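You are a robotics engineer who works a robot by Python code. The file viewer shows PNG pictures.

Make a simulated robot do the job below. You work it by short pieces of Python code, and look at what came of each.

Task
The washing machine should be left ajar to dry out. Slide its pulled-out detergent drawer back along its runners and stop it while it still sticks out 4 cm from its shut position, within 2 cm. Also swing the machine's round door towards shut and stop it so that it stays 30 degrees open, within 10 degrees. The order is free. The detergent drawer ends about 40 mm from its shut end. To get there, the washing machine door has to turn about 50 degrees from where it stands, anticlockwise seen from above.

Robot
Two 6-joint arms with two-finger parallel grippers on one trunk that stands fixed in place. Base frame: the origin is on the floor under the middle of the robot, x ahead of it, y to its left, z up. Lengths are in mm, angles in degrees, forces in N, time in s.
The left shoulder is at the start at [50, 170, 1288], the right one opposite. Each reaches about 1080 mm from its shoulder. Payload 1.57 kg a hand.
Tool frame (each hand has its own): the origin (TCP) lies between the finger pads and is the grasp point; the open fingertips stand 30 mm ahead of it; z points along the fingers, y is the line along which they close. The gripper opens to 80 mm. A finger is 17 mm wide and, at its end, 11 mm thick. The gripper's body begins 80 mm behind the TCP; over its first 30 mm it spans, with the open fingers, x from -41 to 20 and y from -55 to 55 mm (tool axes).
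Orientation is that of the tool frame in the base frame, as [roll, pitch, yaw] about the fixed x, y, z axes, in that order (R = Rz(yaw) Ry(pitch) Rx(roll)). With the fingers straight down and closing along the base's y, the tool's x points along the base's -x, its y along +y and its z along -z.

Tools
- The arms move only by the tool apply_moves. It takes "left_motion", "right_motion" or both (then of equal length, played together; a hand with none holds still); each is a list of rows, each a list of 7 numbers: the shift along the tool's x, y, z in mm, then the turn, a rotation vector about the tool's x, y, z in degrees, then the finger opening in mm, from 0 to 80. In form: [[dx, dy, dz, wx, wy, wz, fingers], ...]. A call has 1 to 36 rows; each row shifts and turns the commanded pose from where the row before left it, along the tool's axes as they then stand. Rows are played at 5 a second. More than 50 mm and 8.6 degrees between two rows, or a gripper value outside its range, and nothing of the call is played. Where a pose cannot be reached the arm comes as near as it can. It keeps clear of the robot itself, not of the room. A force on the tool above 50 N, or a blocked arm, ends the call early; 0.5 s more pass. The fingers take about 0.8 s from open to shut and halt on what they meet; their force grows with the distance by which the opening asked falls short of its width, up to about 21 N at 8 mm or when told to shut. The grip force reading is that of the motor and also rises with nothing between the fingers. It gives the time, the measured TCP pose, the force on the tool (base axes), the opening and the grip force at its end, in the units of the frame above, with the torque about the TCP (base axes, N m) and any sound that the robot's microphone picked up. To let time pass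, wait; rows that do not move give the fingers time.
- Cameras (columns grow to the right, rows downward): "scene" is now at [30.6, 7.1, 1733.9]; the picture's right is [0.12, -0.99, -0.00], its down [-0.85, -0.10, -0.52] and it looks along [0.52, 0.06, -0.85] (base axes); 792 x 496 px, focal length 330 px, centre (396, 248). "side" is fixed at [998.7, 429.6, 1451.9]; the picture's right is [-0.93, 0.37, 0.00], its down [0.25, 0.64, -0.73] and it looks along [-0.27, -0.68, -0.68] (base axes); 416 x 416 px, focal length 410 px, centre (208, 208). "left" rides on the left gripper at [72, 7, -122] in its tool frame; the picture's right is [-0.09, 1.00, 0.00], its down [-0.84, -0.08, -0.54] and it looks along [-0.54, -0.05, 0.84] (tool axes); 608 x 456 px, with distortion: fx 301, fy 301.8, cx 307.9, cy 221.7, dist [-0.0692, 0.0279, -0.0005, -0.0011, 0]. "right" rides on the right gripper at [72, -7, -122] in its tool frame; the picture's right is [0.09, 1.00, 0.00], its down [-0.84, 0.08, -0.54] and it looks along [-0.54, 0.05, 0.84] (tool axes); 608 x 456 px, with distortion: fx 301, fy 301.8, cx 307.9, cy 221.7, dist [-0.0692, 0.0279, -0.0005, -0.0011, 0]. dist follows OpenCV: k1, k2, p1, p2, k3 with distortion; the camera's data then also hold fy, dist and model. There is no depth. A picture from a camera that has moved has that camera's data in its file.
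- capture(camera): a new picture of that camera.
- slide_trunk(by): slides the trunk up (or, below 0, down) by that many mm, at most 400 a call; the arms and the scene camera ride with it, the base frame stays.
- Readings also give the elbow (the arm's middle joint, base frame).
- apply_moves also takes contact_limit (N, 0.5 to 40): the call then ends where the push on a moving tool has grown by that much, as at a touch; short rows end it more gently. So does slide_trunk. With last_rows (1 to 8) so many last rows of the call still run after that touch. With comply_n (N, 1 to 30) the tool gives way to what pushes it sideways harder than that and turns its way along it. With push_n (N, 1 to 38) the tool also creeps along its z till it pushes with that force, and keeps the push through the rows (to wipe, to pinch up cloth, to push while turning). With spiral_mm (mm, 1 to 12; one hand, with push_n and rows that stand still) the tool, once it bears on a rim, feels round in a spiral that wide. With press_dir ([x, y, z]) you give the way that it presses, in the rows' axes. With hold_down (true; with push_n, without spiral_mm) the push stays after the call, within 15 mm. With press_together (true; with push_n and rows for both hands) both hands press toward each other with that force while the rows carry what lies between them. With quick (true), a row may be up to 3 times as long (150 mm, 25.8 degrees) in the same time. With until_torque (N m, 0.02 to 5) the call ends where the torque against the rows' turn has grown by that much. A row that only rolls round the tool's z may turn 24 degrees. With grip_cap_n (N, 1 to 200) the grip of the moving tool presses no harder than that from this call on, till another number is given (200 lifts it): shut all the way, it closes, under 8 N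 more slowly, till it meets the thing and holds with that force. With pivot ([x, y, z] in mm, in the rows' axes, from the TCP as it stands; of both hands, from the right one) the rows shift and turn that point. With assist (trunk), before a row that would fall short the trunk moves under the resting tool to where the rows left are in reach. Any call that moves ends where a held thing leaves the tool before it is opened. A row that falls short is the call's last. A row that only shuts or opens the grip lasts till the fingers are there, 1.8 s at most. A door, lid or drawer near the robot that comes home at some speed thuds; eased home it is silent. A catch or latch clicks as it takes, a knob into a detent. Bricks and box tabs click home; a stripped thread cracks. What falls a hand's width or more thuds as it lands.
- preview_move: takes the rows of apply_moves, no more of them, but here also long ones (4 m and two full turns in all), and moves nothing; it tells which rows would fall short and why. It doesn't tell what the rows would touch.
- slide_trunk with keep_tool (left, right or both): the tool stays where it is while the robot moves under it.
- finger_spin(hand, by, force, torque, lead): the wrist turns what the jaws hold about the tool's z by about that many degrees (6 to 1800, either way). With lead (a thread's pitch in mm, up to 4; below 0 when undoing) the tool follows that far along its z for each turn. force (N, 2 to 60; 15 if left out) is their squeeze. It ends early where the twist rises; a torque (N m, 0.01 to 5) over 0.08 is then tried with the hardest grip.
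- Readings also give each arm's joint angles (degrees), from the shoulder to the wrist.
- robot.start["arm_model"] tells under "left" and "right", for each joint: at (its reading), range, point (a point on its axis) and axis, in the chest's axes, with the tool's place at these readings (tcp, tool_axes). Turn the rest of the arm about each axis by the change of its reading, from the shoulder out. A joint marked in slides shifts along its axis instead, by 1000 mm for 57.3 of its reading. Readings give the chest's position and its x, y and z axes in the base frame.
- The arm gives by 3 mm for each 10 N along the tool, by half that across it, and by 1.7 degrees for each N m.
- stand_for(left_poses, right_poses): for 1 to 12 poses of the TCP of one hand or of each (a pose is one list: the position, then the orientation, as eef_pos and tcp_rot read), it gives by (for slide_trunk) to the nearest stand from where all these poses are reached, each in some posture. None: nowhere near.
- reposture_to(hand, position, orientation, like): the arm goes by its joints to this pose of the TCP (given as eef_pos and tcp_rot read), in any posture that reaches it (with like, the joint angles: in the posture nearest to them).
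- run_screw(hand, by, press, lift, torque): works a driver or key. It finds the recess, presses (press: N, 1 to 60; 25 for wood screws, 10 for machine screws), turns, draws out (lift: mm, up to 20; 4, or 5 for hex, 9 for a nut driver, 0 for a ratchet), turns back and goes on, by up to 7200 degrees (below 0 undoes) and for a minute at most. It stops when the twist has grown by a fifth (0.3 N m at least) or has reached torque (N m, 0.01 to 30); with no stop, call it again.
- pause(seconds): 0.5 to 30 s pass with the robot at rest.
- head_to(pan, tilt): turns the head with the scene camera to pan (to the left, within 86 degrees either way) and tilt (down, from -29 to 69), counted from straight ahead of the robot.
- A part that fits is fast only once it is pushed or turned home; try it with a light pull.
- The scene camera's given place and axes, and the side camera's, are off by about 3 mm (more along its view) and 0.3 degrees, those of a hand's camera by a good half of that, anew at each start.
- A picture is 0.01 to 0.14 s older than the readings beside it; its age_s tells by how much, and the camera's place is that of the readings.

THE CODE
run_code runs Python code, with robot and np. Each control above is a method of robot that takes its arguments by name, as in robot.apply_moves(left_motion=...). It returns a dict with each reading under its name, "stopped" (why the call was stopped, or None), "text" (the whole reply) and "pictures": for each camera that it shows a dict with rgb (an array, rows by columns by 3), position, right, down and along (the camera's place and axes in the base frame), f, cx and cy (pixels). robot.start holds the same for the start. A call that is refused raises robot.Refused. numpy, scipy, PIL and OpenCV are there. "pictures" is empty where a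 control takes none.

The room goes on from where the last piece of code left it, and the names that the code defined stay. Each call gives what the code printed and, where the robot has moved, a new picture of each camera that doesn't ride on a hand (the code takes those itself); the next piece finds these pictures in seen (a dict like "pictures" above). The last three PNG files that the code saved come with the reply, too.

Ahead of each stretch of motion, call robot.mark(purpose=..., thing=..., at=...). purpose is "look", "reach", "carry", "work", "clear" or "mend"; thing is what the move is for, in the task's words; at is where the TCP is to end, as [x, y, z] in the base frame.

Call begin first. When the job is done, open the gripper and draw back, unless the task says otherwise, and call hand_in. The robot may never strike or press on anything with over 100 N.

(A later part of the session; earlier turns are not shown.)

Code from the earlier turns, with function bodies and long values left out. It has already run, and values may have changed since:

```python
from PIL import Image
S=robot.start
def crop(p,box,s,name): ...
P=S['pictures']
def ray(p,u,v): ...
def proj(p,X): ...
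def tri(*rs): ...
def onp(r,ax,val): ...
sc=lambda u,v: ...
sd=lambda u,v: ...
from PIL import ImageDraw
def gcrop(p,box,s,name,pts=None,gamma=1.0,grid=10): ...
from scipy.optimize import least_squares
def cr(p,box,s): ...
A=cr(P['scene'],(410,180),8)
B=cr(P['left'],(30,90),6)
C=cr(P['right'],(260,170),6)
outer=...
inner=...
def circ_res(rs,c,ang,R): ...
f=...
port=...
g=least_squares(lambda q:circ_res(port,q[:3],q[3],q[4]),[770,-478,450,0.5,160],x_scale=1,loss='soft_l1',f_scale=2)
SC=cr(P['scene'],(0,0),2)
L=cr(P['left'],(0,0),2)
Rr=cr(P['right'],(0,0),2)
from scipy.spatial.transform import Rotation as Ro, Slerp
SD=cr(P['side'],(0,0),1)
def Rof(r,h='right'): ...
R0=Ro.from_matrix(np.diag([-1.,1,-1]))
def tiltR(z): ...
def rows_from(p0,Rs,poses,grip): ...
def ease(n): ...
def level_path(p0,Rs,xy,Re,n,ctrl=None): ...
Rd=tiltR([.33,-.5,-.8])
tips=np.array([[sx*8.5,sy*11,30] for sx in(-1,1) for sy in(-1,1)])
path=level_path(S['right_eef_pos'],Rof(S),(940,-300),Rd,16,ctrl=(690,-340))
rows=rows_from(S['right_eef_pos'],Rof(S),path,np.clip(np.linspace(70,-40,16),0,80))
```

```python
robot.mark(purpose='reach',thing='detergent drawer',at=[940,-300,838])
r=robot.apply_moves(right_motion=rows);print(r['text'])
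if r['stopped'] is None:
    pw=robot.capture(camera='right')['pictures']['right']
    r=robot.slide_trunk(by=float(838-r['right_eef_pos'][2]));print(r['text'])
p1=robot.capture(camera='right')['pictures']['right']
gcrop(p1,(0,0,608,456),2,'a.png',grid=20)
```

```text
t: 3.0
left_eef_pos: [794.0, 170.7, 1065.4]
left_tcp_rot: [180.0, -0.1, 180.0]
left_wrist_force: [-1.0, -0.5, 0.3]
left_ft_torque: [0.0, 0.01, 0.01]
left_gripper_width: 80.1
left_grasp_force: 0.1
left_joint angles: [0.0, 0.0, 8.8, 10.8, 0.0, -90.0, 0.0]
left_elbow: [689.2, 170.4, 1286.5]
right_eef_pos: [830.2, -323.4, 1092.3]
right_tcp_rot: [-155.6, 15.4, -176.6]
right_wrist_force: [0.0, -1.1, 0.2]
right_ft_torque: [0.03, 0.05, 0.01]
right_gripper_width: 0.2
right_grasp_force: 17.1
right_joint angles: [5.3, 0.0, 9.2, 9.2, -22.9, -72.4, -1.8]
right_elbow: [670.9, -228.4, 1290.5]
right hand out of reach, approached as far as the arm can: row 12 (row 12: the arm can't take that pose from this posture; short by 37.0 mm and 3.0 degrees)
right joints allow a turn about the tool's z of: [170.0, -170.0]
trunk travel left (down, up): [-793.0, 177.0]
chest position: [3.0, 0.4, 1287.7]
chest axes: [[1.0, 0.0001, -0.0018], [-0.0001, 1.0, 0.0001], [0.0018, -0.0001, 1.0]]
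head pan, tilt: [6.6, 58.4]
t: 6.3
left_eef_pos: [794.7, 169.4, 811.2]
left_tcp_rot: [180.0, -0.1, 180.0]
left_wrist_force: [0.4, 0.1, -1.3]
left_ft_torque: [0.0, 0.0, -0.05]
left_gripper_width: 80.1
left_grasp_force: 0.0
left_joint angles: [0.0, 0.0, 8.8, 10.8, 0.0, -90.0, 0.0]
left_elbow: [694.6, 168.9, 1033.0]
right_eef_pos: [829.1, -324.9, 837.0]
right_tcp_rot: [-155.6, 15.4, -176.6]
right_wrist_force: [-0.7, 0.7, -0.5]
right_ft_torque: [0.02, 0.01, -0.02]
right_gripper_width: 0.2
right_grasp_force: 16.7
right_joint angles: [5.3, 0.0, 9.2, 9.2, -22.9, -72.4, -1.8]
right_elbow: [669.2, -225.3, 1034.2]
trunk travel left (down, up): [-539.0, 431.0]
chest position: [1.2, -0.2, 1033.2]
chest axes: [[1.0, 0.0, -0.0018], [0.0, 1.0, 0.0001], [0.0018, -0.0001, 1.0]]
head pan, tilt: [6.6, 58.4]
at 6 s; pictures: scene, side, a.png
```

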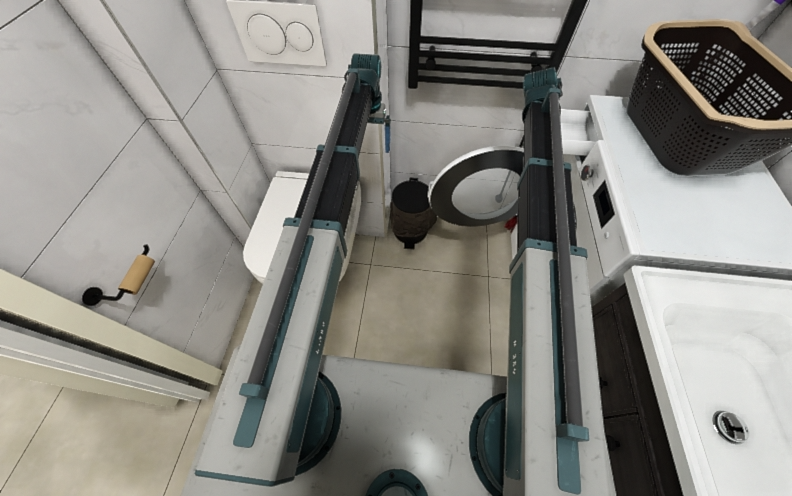

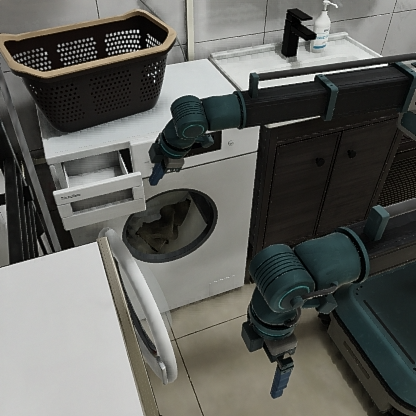

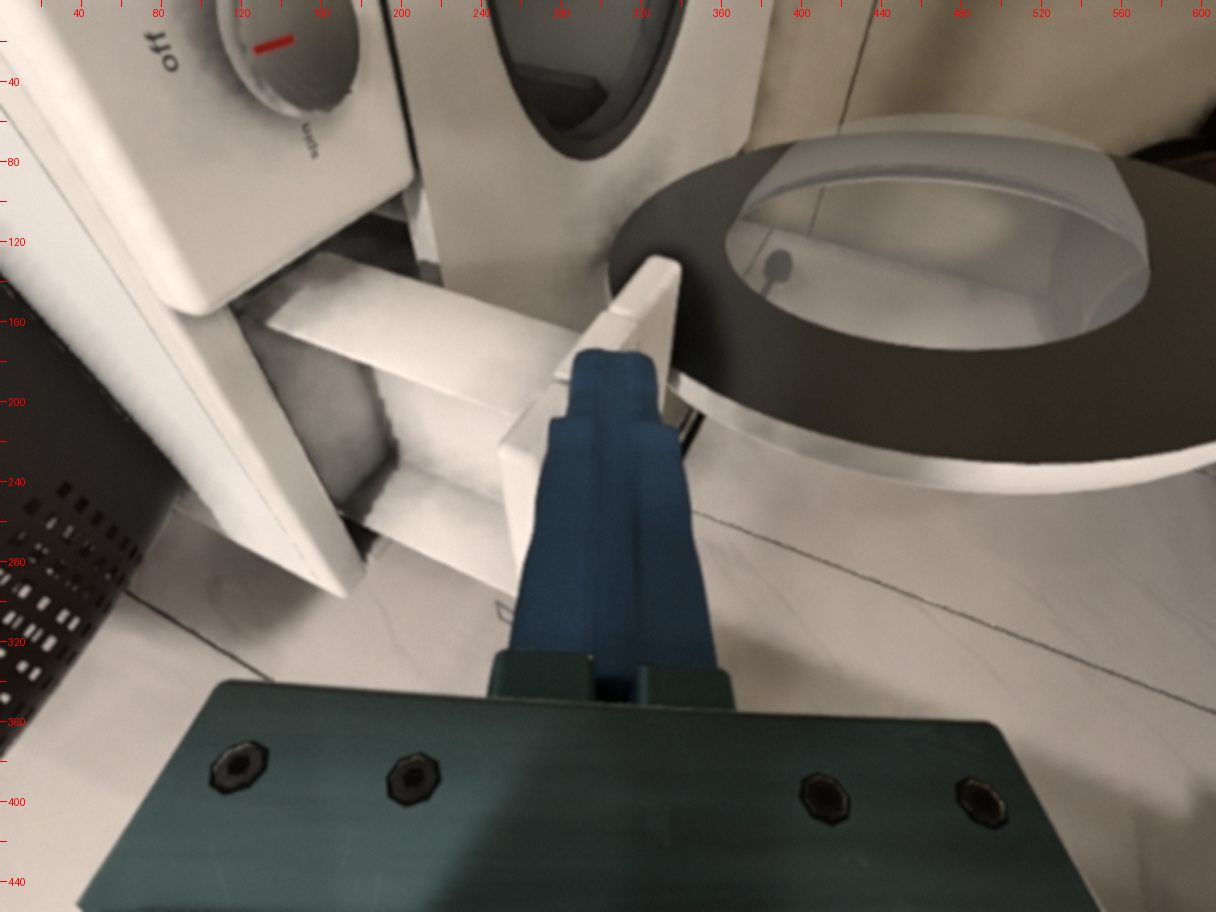

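```python
H1=cr(p1,(0,0),2)
print('drawer bottom near front',tri(H1(683,262),C(555,515),A(828,272),sd(503,438)))
print('drawer top near back',tri(H1(499,444),C(560,778)))
print('panel notch top front',tri(H1(205,315),sd(442,181),C(145,735)))
print('panel notch bottom',onp(H1(413,181),0,856))
print('far top recess corner',tri(H1(345,598),sd(108,240),sc(628,145)))
Rc=Rof(r);print(Rc.as_matrix().round(3),Rc.apply(tips).round(1))
path=level_path(r['right_eef_pos'],Rc,(940,-312),Rc,8,ctrl=(860,-285))
rows=rows_from(r['right_eef_pos'],Rc,path,0)
print([q.round() for q,_ in path])
push=level_path(path[-1][0],Rc,(940,-421),Rc,12)
print(robot.preview_move(right_motion=rows+rows_from(path[-1][0],Rc,push,0))['text'])
```

```text
drawer bottom near front (array([ 861.1, -351.8,  716.3]), [2.0, 0.9, 1.5, 2.1])
drawer top near back (array([ 863.6, -364.6,  832.6]), [0.2, 0.2])
panel notch top front (array([ 854.8, -482.3,  834.5]), [0.3, 0.1, 0.3])
panel notch bottom [ 856.  -484.7  716.8]
far top recess corner (array([1064.4, -495.3,  837.1]), [2.6, 1.6, 1.3])
[[-0.962  0.055  0.266]
 [-0.057  0.916 -0.398]
 [-0.266 -0.398 -0.878]] [[ 15.5 -21.5 -19.7]
 [ 16.8  -1.4 -28.5]
 [ -0.8 -22.5 -24.2]
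 [  0.4  -2.4 -33. ]]
[array([ 832., -322.,  837.]), array([ 840., -314.,  837.]), array([ 854., -306.,  837.]), array([ 872., -302.,  837.]), array([ 894., -302.,  837.]), array([ 916., -305.,  837.]), array([ 933., -310.,  837.]), array([ 940., -312.,  837.])]
every row is in reach
at 6 s; pictures: scene, side
```

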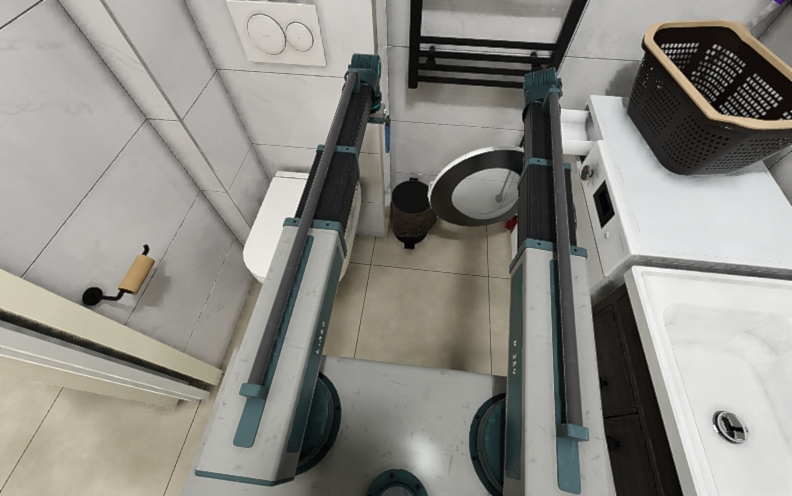

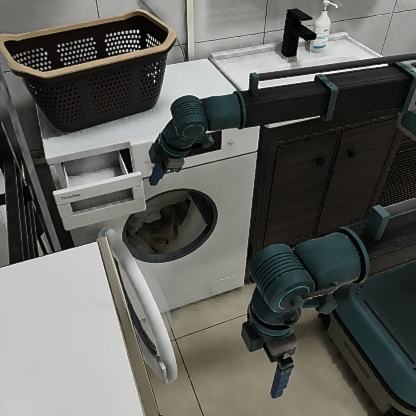

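```python
def brief(r):
    for l in r['text'].split('\n'):
        if not l.startswith(('left_','chest axes','head')): print(l)
    print('stopped:',r['stopped'])
robot.mark(purpose='reach',thing='detergent drawer',at=[940,-312,837])
r=robot.apply_moves(right_motion=rows);brief(r)
p2=robot.capture(camera='right')['pictures']['right']
gcrop(p2,(0,0,608,456),2,'a.png',grid=20)
```

```text
t: 8.3
right_eef_pos: [938.9, -313.2, 837.5]
right_tcp_rot: [-155.6, 15.4, -176.6]
right_wrist_force: [-0.6, 1.7, 0.2]
right_ft_torque: [0.0, 0.01, 0.0]
right_gripper_width: 0.2
right_grasp_force: 16.8
right_joint angles: [3.8, 0.0, 12.3, 12.3, -23.3, -73.0, -0.4]
right_elbow: [780.3, -216.6, 1033.0]
right joints allow a turn about the tool's z of: [170.0, -170.0]
trunk travel left (down, up): [-539.0, 431.0]
chest position: [1.3, -0.2, 1033.5]
stopped: None
at 8 s; pictures: scene, side, a.png
```

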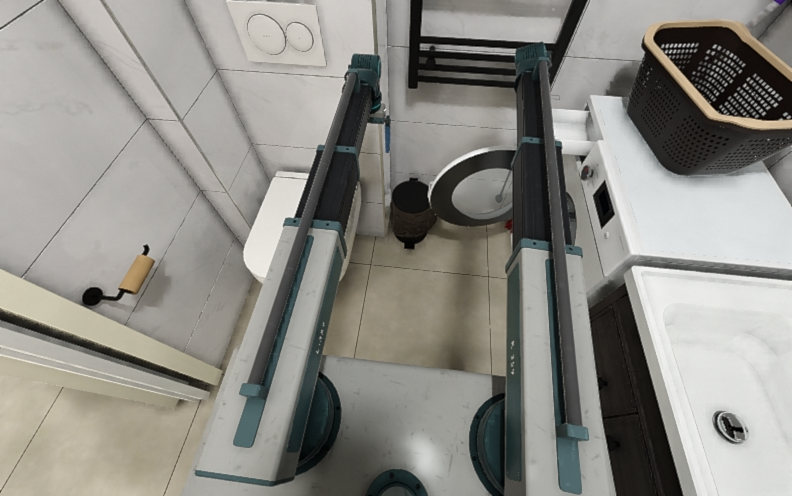

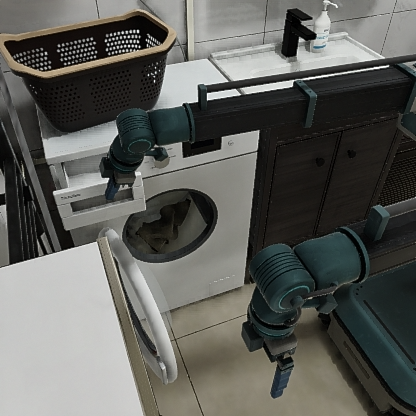

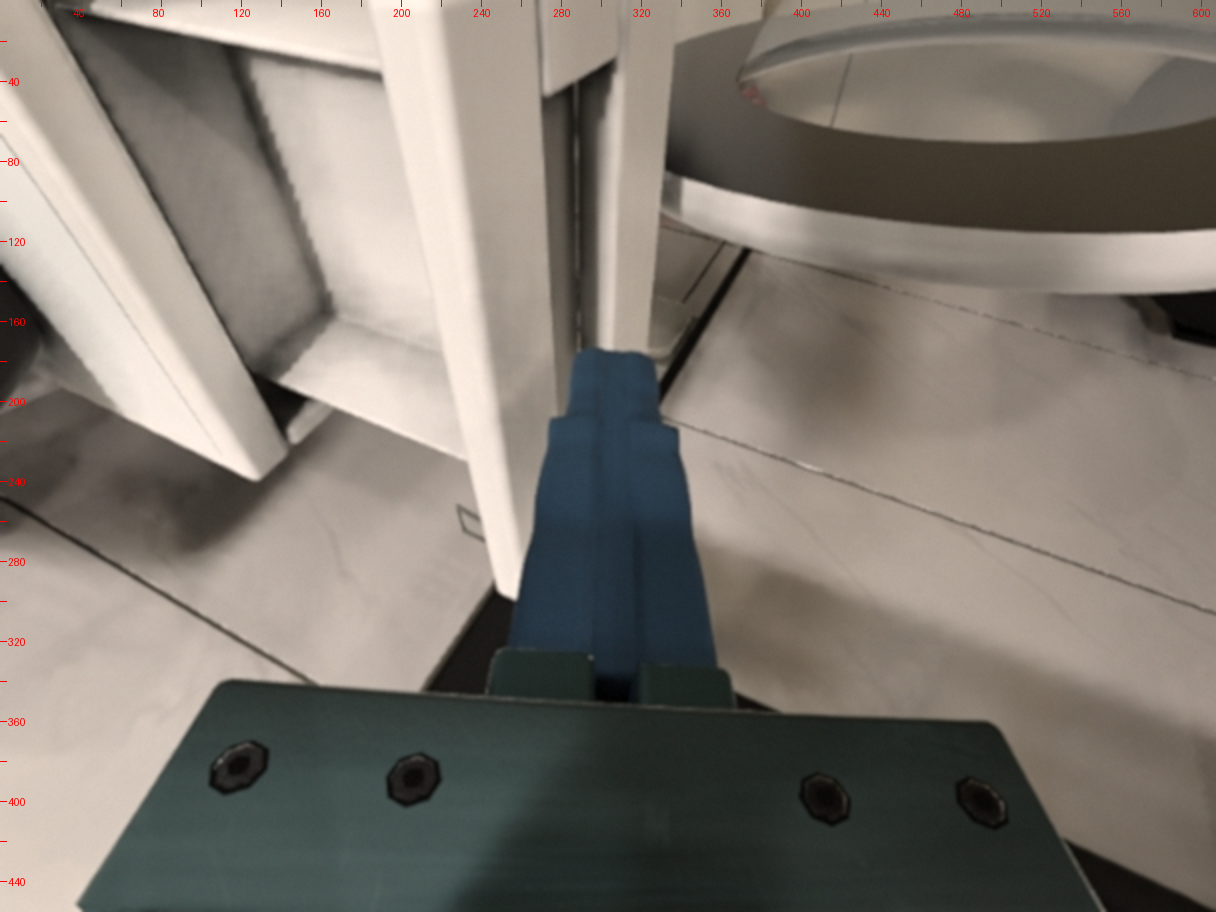

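```python
H2=cr(p2,(0,0),2)
zrec=onp(H2(548,220),1,-352);print('recess top',zrec,'top edge',onp(H2(462,200),2,835),onp(H2(410,200),2,835),'machine',onp(H2(255,480),2,835),onp(H2(100,245),2,835))
push=level_path(r['right_eef_pos'],Rof(r),(939,-421),Rof(r),16)
rows=rows_from(r['right_eef_pos'],Rof(r),push,0)
if zrec[2]<807:
    robot.mark(purpose='work',thing='detergent drawer',at=[939,-421,837])
    r=robot.apply_moves(right_motion=rows,contact_limit=25);brief(r)
    p3=robot.capture(camera='right')['pictures']['right']
    gcrop(p3,(0,0,608,456),2,'a.png',grid=20)
```

```text
recess top [ 916.3 -352.   798.1] top edge [ 894.4 -349.9  835. ] [ 897.5 -363.7  835. ] machine [1072.7 -505.9  835. ] [ 945.5 -508.   835. ]
t: 13.4
right_eef_pos: [940.9, -419.4, 837.7]
right_tcp_rot: [-155.7, 15.5, -176.6]
right_wrist_force: [0.6, 1.9, -1.1]
right_ft_torque: [0.09, 0.0, 0.02]
right_gripper_width: 0.2
right_grasp_force: 16.6
right_joint angles: [11.0, 0.0, 12.7, 12.7, -21.0, -70.2, -7.5]
right_elbow: [782.5, -313.0, 1031.6]
right joints allow a turn about the tool's z of: [180.0, -160.0]
trunk travel left (down, up): [-539.0, 431.0]
chest position: [1.5, -0.3, 1033.4]
stopped: None
at 13 s; pictures: scene, side, a.png
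```

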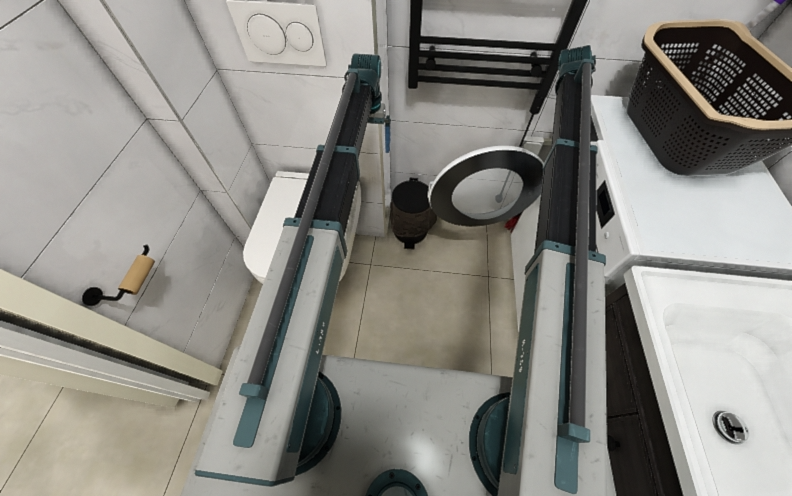

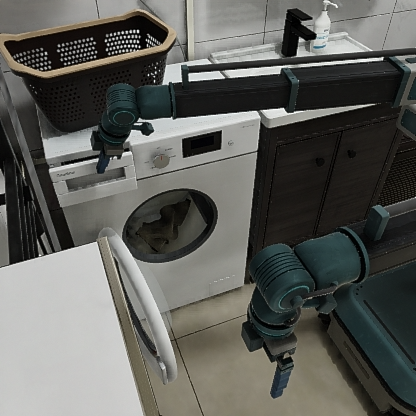

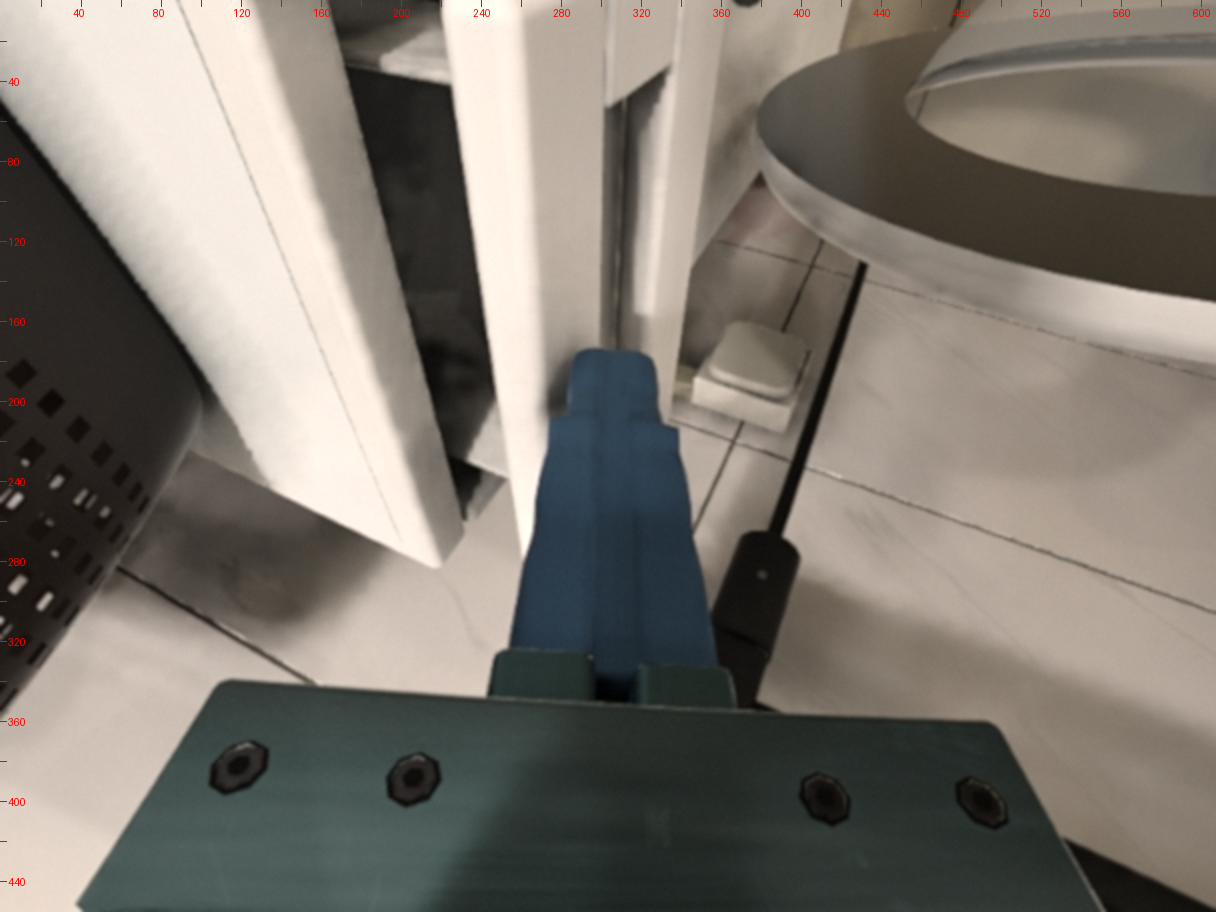

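```python
H3=cr(p3,(0,0),2)
X,e=tri(H3(440,568),H2(257,480),H1(345,598));print('machine corner',X,e)
zt=X[2]
print('machine edge',onp(H3(335,235),2,zt),'panel back',onp(H3(472,235),2,zt),'panel front',onp(H3(530,235),2,zt))
print('recess corner before/after',onp(H2(545,96),2,798),onp(H3(607,106),2,798))
gcrop(seen['side'],(30,120,190,240),7,'a.png',pts=[(np.array([[x,-442,z] for x in (860,1063) for z in (716,837)]),'red'),(np.array([[x,-482,z] for x in (860,1063) for z in (716,837)]),'blue')])
Hh=np.array([985.,-459,0])
def dp(a,s,n,z):
    a=np.radians(a);return Hh+s*np.array([-np.cos(a),np.sin(a),0])+n*np.array([np.sin(a),np.cos(a),0])+[0,0,z]
def ring(a,n,R,k=72): return np.array([dp(a,217.3+R*np.cos(t),n,484+R*np.sin(t)) for t in np.linspace(0,2*np.pi,k)])
pl=robot.capture(camera='left')['pictures']['left']
gcrop(pl,(0,80,300,330),4,'b.png',pts=[(ring(79.6,-15.4,222),'red'),(ring(79.6,20,210),'blue')],gamma=.8)
gcrop(p1,(280,30,608,280),4,'c.png',pts=[(ring(79.6,-15.4,222),'red'),(ring(79.6,20,210),'blue')],gamma=.8)
```

```text
machine corner [1061.1 -494.1  839.6] [0.4, 0.6, 0.9]
machine edge [ 909.8 -489.7  839.6] panel back [ 899.8 -450.4  839.6] panel front [ 896.3 -436.9  839.6]
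recess corner before/after [ 885.4 -351.3  798. ] [ 886.3 -440.9  798. ]
at 13 s; pictures: a.png, b.png, c.png
```

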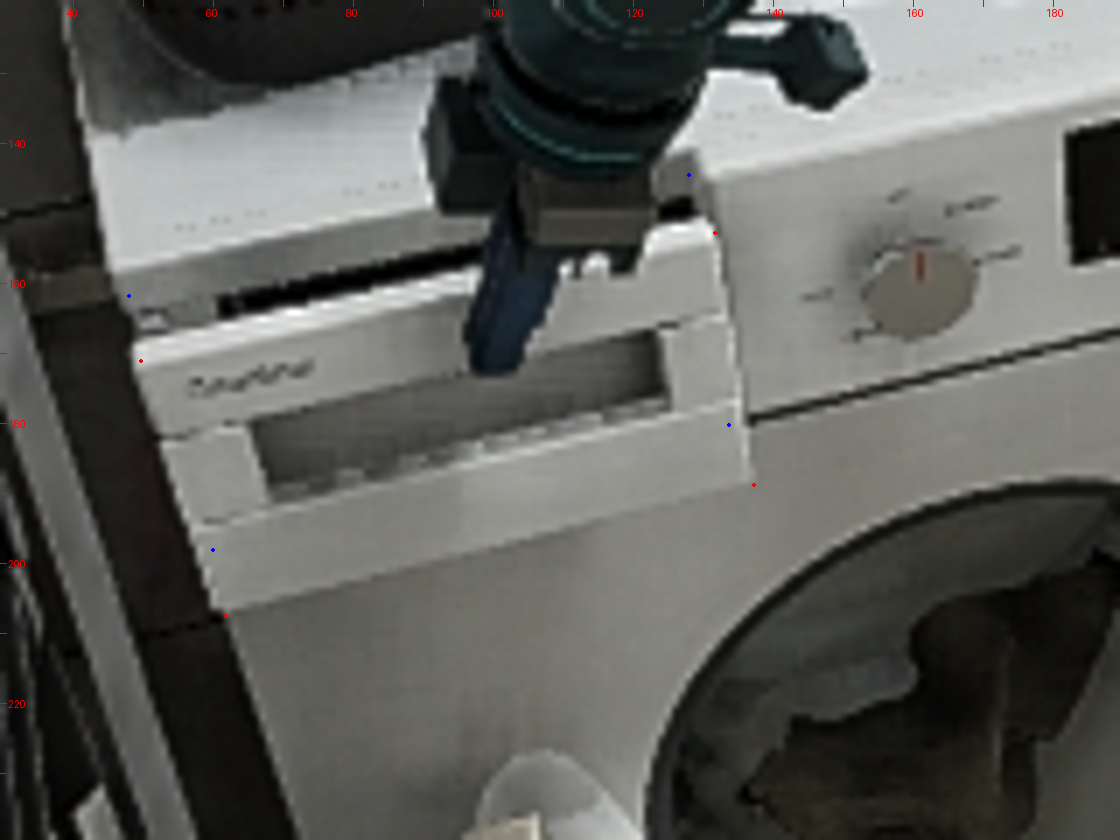

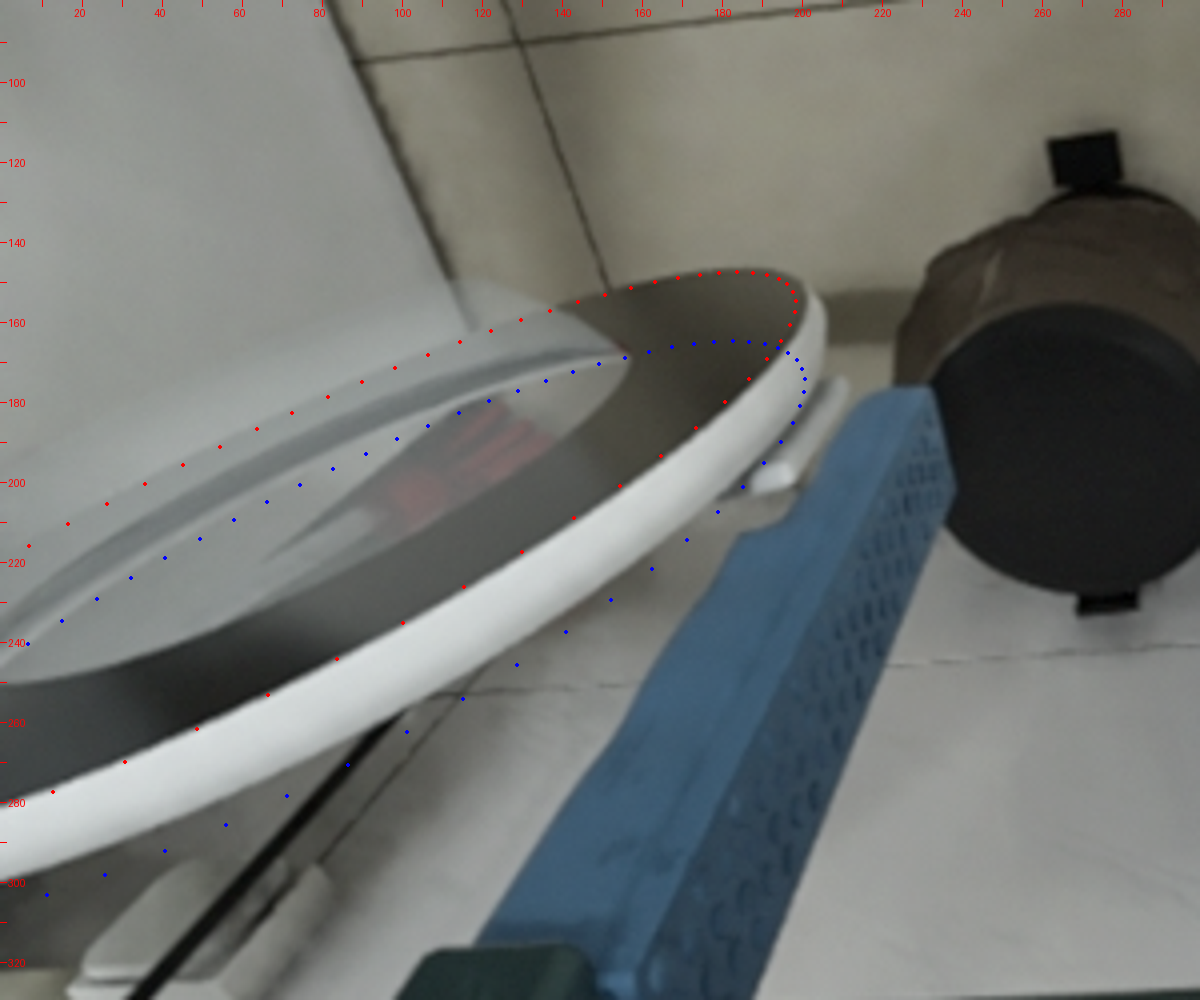

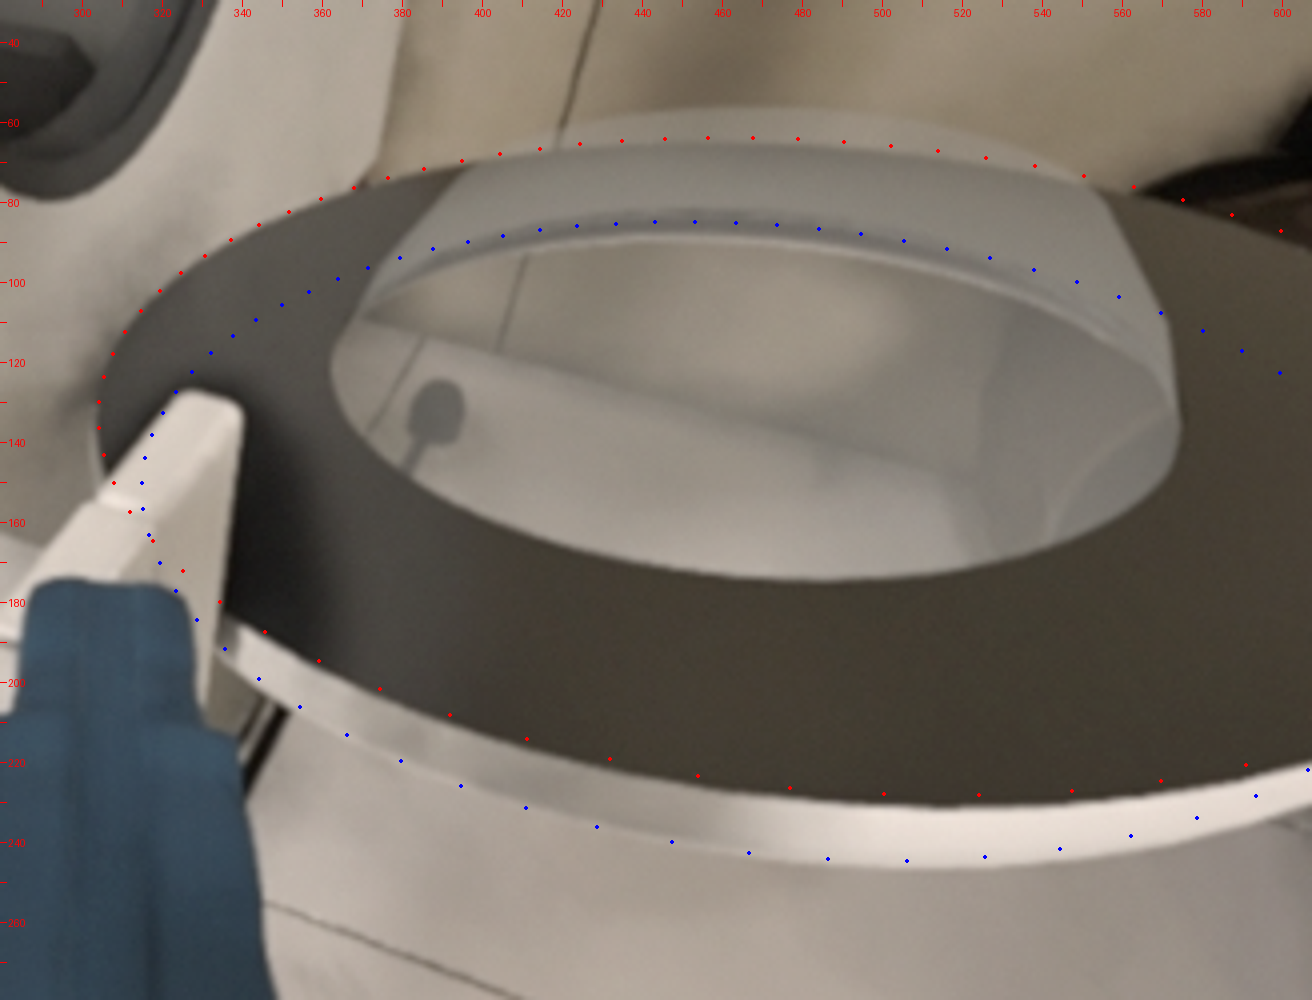

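```python
Rdoor=tiltR([np.sin(np.radians(14)),0,-np.cos(np.radians(14))])
tgt=dp(79.6,330,46,660);print(tgt)
path=level_path(r['right_eef_pos'],Rof(r),tgt[:2],Rdoor,14)
rows=rows_from(r['right_eef_pos'],Rof(r),path,0)
pv=robot.preview_move(right_motion=rows)['text'];print(pv)
if 'every row' in pv:
    robot.mark(purpose='reach',thing='washing machine door',at=[round(float(v)) for v in tgt])
    r=robot.apply_moves(right_motion=rows);brief(r)
    p4=robot.capture(camera='right')['pictures']['right']
    gcrop(p4,(0,0,608,456),2,'a.png',grid=20)
    if r['stopped'] is None and np.linalg.norm(np.array(r['right_eef_pos'][:2])-tgt[:2])<6:
        r=robot.slide_trunk(by=float(660-r['right_eef_pos'][2]));brief(r)
        p5=robot.capture(camera='right')['pictures']['right']
        gcrop(p5,(0,0,608,456),2,'b.png',grid=20)
        pl=robot.capture(camera='left')['pictures']['left']
        gcrop(pl,(0,0,608,456),2,'c.png',grid=20)
```

```text
[ 970.67296972 -126.11753395  660.        ]
every row is in reach
t: 16.5
right_eef_pos: [971.6, -125.8, 816.8]
right_tcp_rot: [-179.9, 13.7, 179.7]
right_wrist_force: [0.0, 0.0, 0.1]
right_ft_torque: [0.02, 0.0, 0.0]
right_gripper_width: 0.2
right_grasp_force: 17.1
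right_joint angles: [-3.0, 0.0, 13.4, 13.4, -0.9, -76.2, 3.4]
right_elbow: [816.7, -129.2, 1035.1]
right joints allow a turn about the tool's z of: [170.0, -170.0]
trunk travel left (down, up): [-539.0, 431.0]
chest position: [1.4, -0.0, 1033.5]
stopped: None
t: 18.8
right_eef_pos: [971.2, -125.9, 660.5]
right_tcp_rot: [179.9, 13.9, 179.7]
right_wrist_force: [-0.5, -0.3, 0.1]
right_ft_torque: [-0.01, -0.01, 0.0]
right_gripper_width: 0.2
right_grasp_force: 16.6
right_joint angles: [-2.9, 0.0, 13.4, 13.4, -0.7, -76.1, 3.3]
right_elbow: [815.5, -134.5, 874.8]
trunk travel left (down, up): [-382.0, 588.0]
chest position: [1.1, -0.6, 875.0]
stopped: None
at 19 s; pictures: scene, side, a.png, b.png, c.png
```

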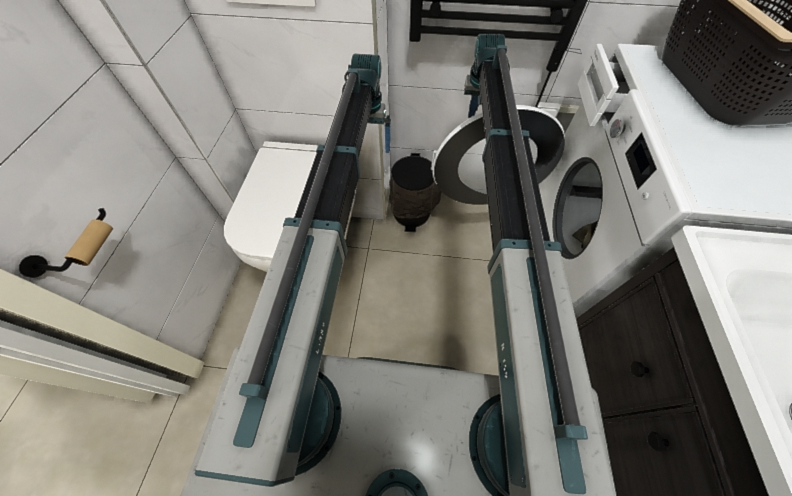

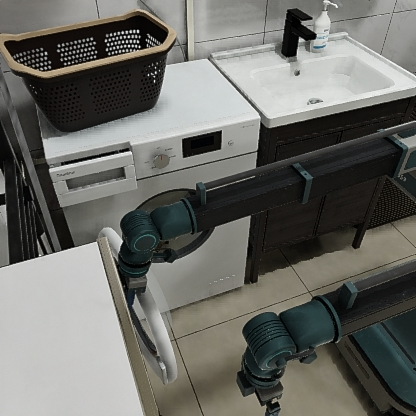

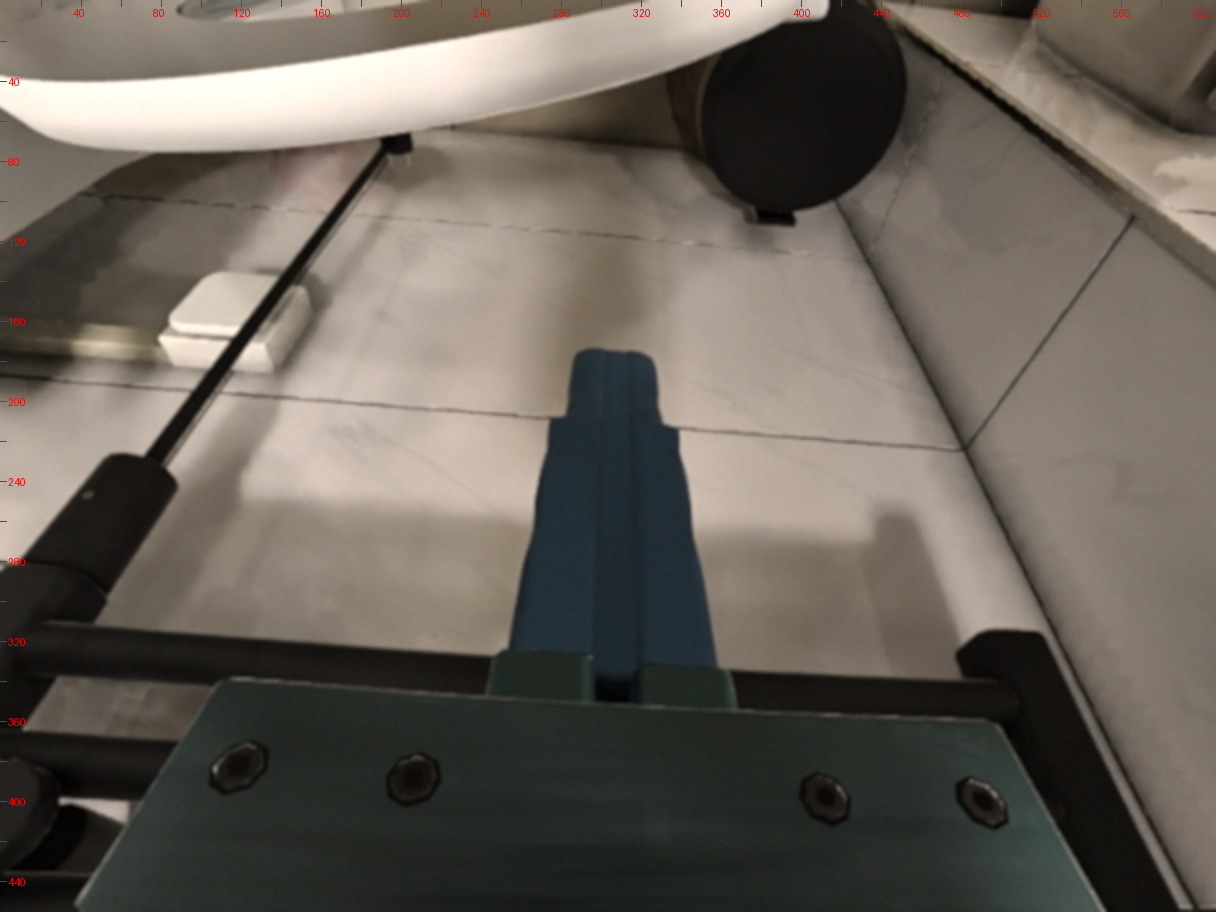

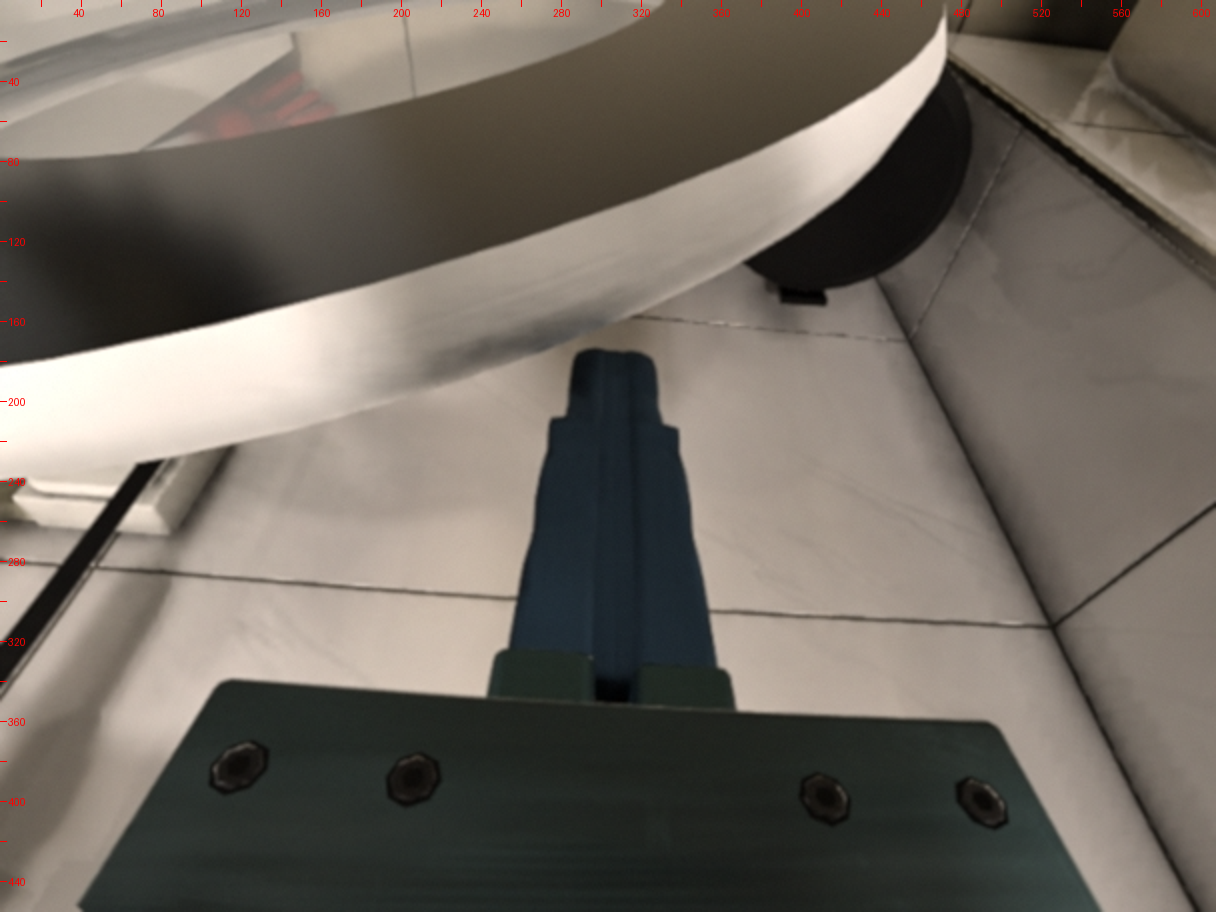

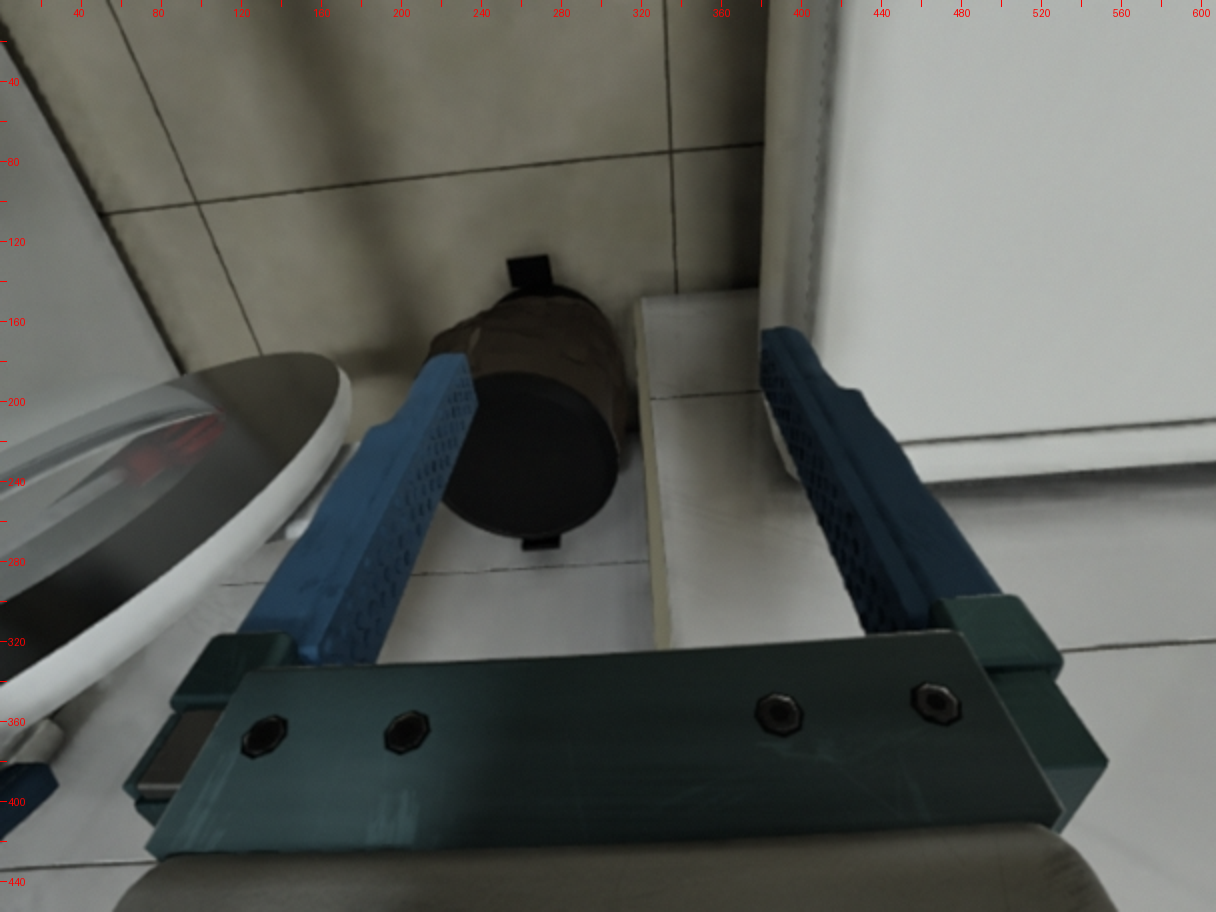

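```python
p0=np.array(r['right_eef_pos']);Rc=Rof(r)
end=dp(30,330,22,p0[2])
def pol(p): v=p[:2]-Hh[:2];return np.hypot(*v),np.arctan2(v[1],v[0])
(ra,aa),(rb,ab)=pol(p0),pol(end)
path=[(np.array([Hh[0]+(ra+(rb-ra)*s)*np.cos(aa+(ab-aa)*s),Hh[1]+(ra+(rb-ra)*s)*np.sin(aa+(ab-aa)*s),p0[2]]),Rc) for s in ease(34)]
rows=rows_from(p0,Rc,path,0)
pv=robot.preview_move(right_motion=rows)['text'];print(pv,end)
if 'every row' in pv:
    robot.mark(purpose='work',thing='washing machine door',at=[round(float(v)) for v in end])
    r=robot.apply_moves(right_motion=rows);brief(r)
    p6=robot.capture(camera='right')['pictures']['right']
    ov=[(ring(30,-15.4,222),'red'),(ring(40,-15.4,222),'blue'),(ring(20,-15.4,222),'green')]
    gcrop(p6,(0,0,608,456),2,'a.png',grid=20,pts=ov)
    ps=robot.capture(camera='scene')['pictures']['scene'];pd=robot.capture(camera='side')['pictures']['side']
    gcrop(ps,(440,30,700,290),4,'b.png',pts=ov)
    gcrop(pd,(40,120,300,380),4,'c.png',pts=ov)
```

```text
every row is in reach [ 710.21161675 -274.94744112  660.5       ]
t: 25.8
right_eef_pos: [711.2, -274.3, 660.7]
right_tcp_rot: [179.9, 13.9, 179.7]
right_wrist_force: [0.2, -0.2, -0.8]
right_ft_torque: [0.02, -0.01, -0.02]
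right_gripper_width: 0.2
right_grasp_force: 16.9
right_joint angles: [9.8, 0.0, 6.1, 6.1, 2.4, -76.3, -9.8]
right_elbow: [555.7, -259.8, 873.6]
right joints allow a turn about the tool's z of: [180.0, -160.0]
trunk travel left (down, up): [-382.0, 588.0]
chest position: [0.8, -0.8, 875.0]
stopped: None
at 26 s; pictures: scene, side, a.png, b.png, c.png
```

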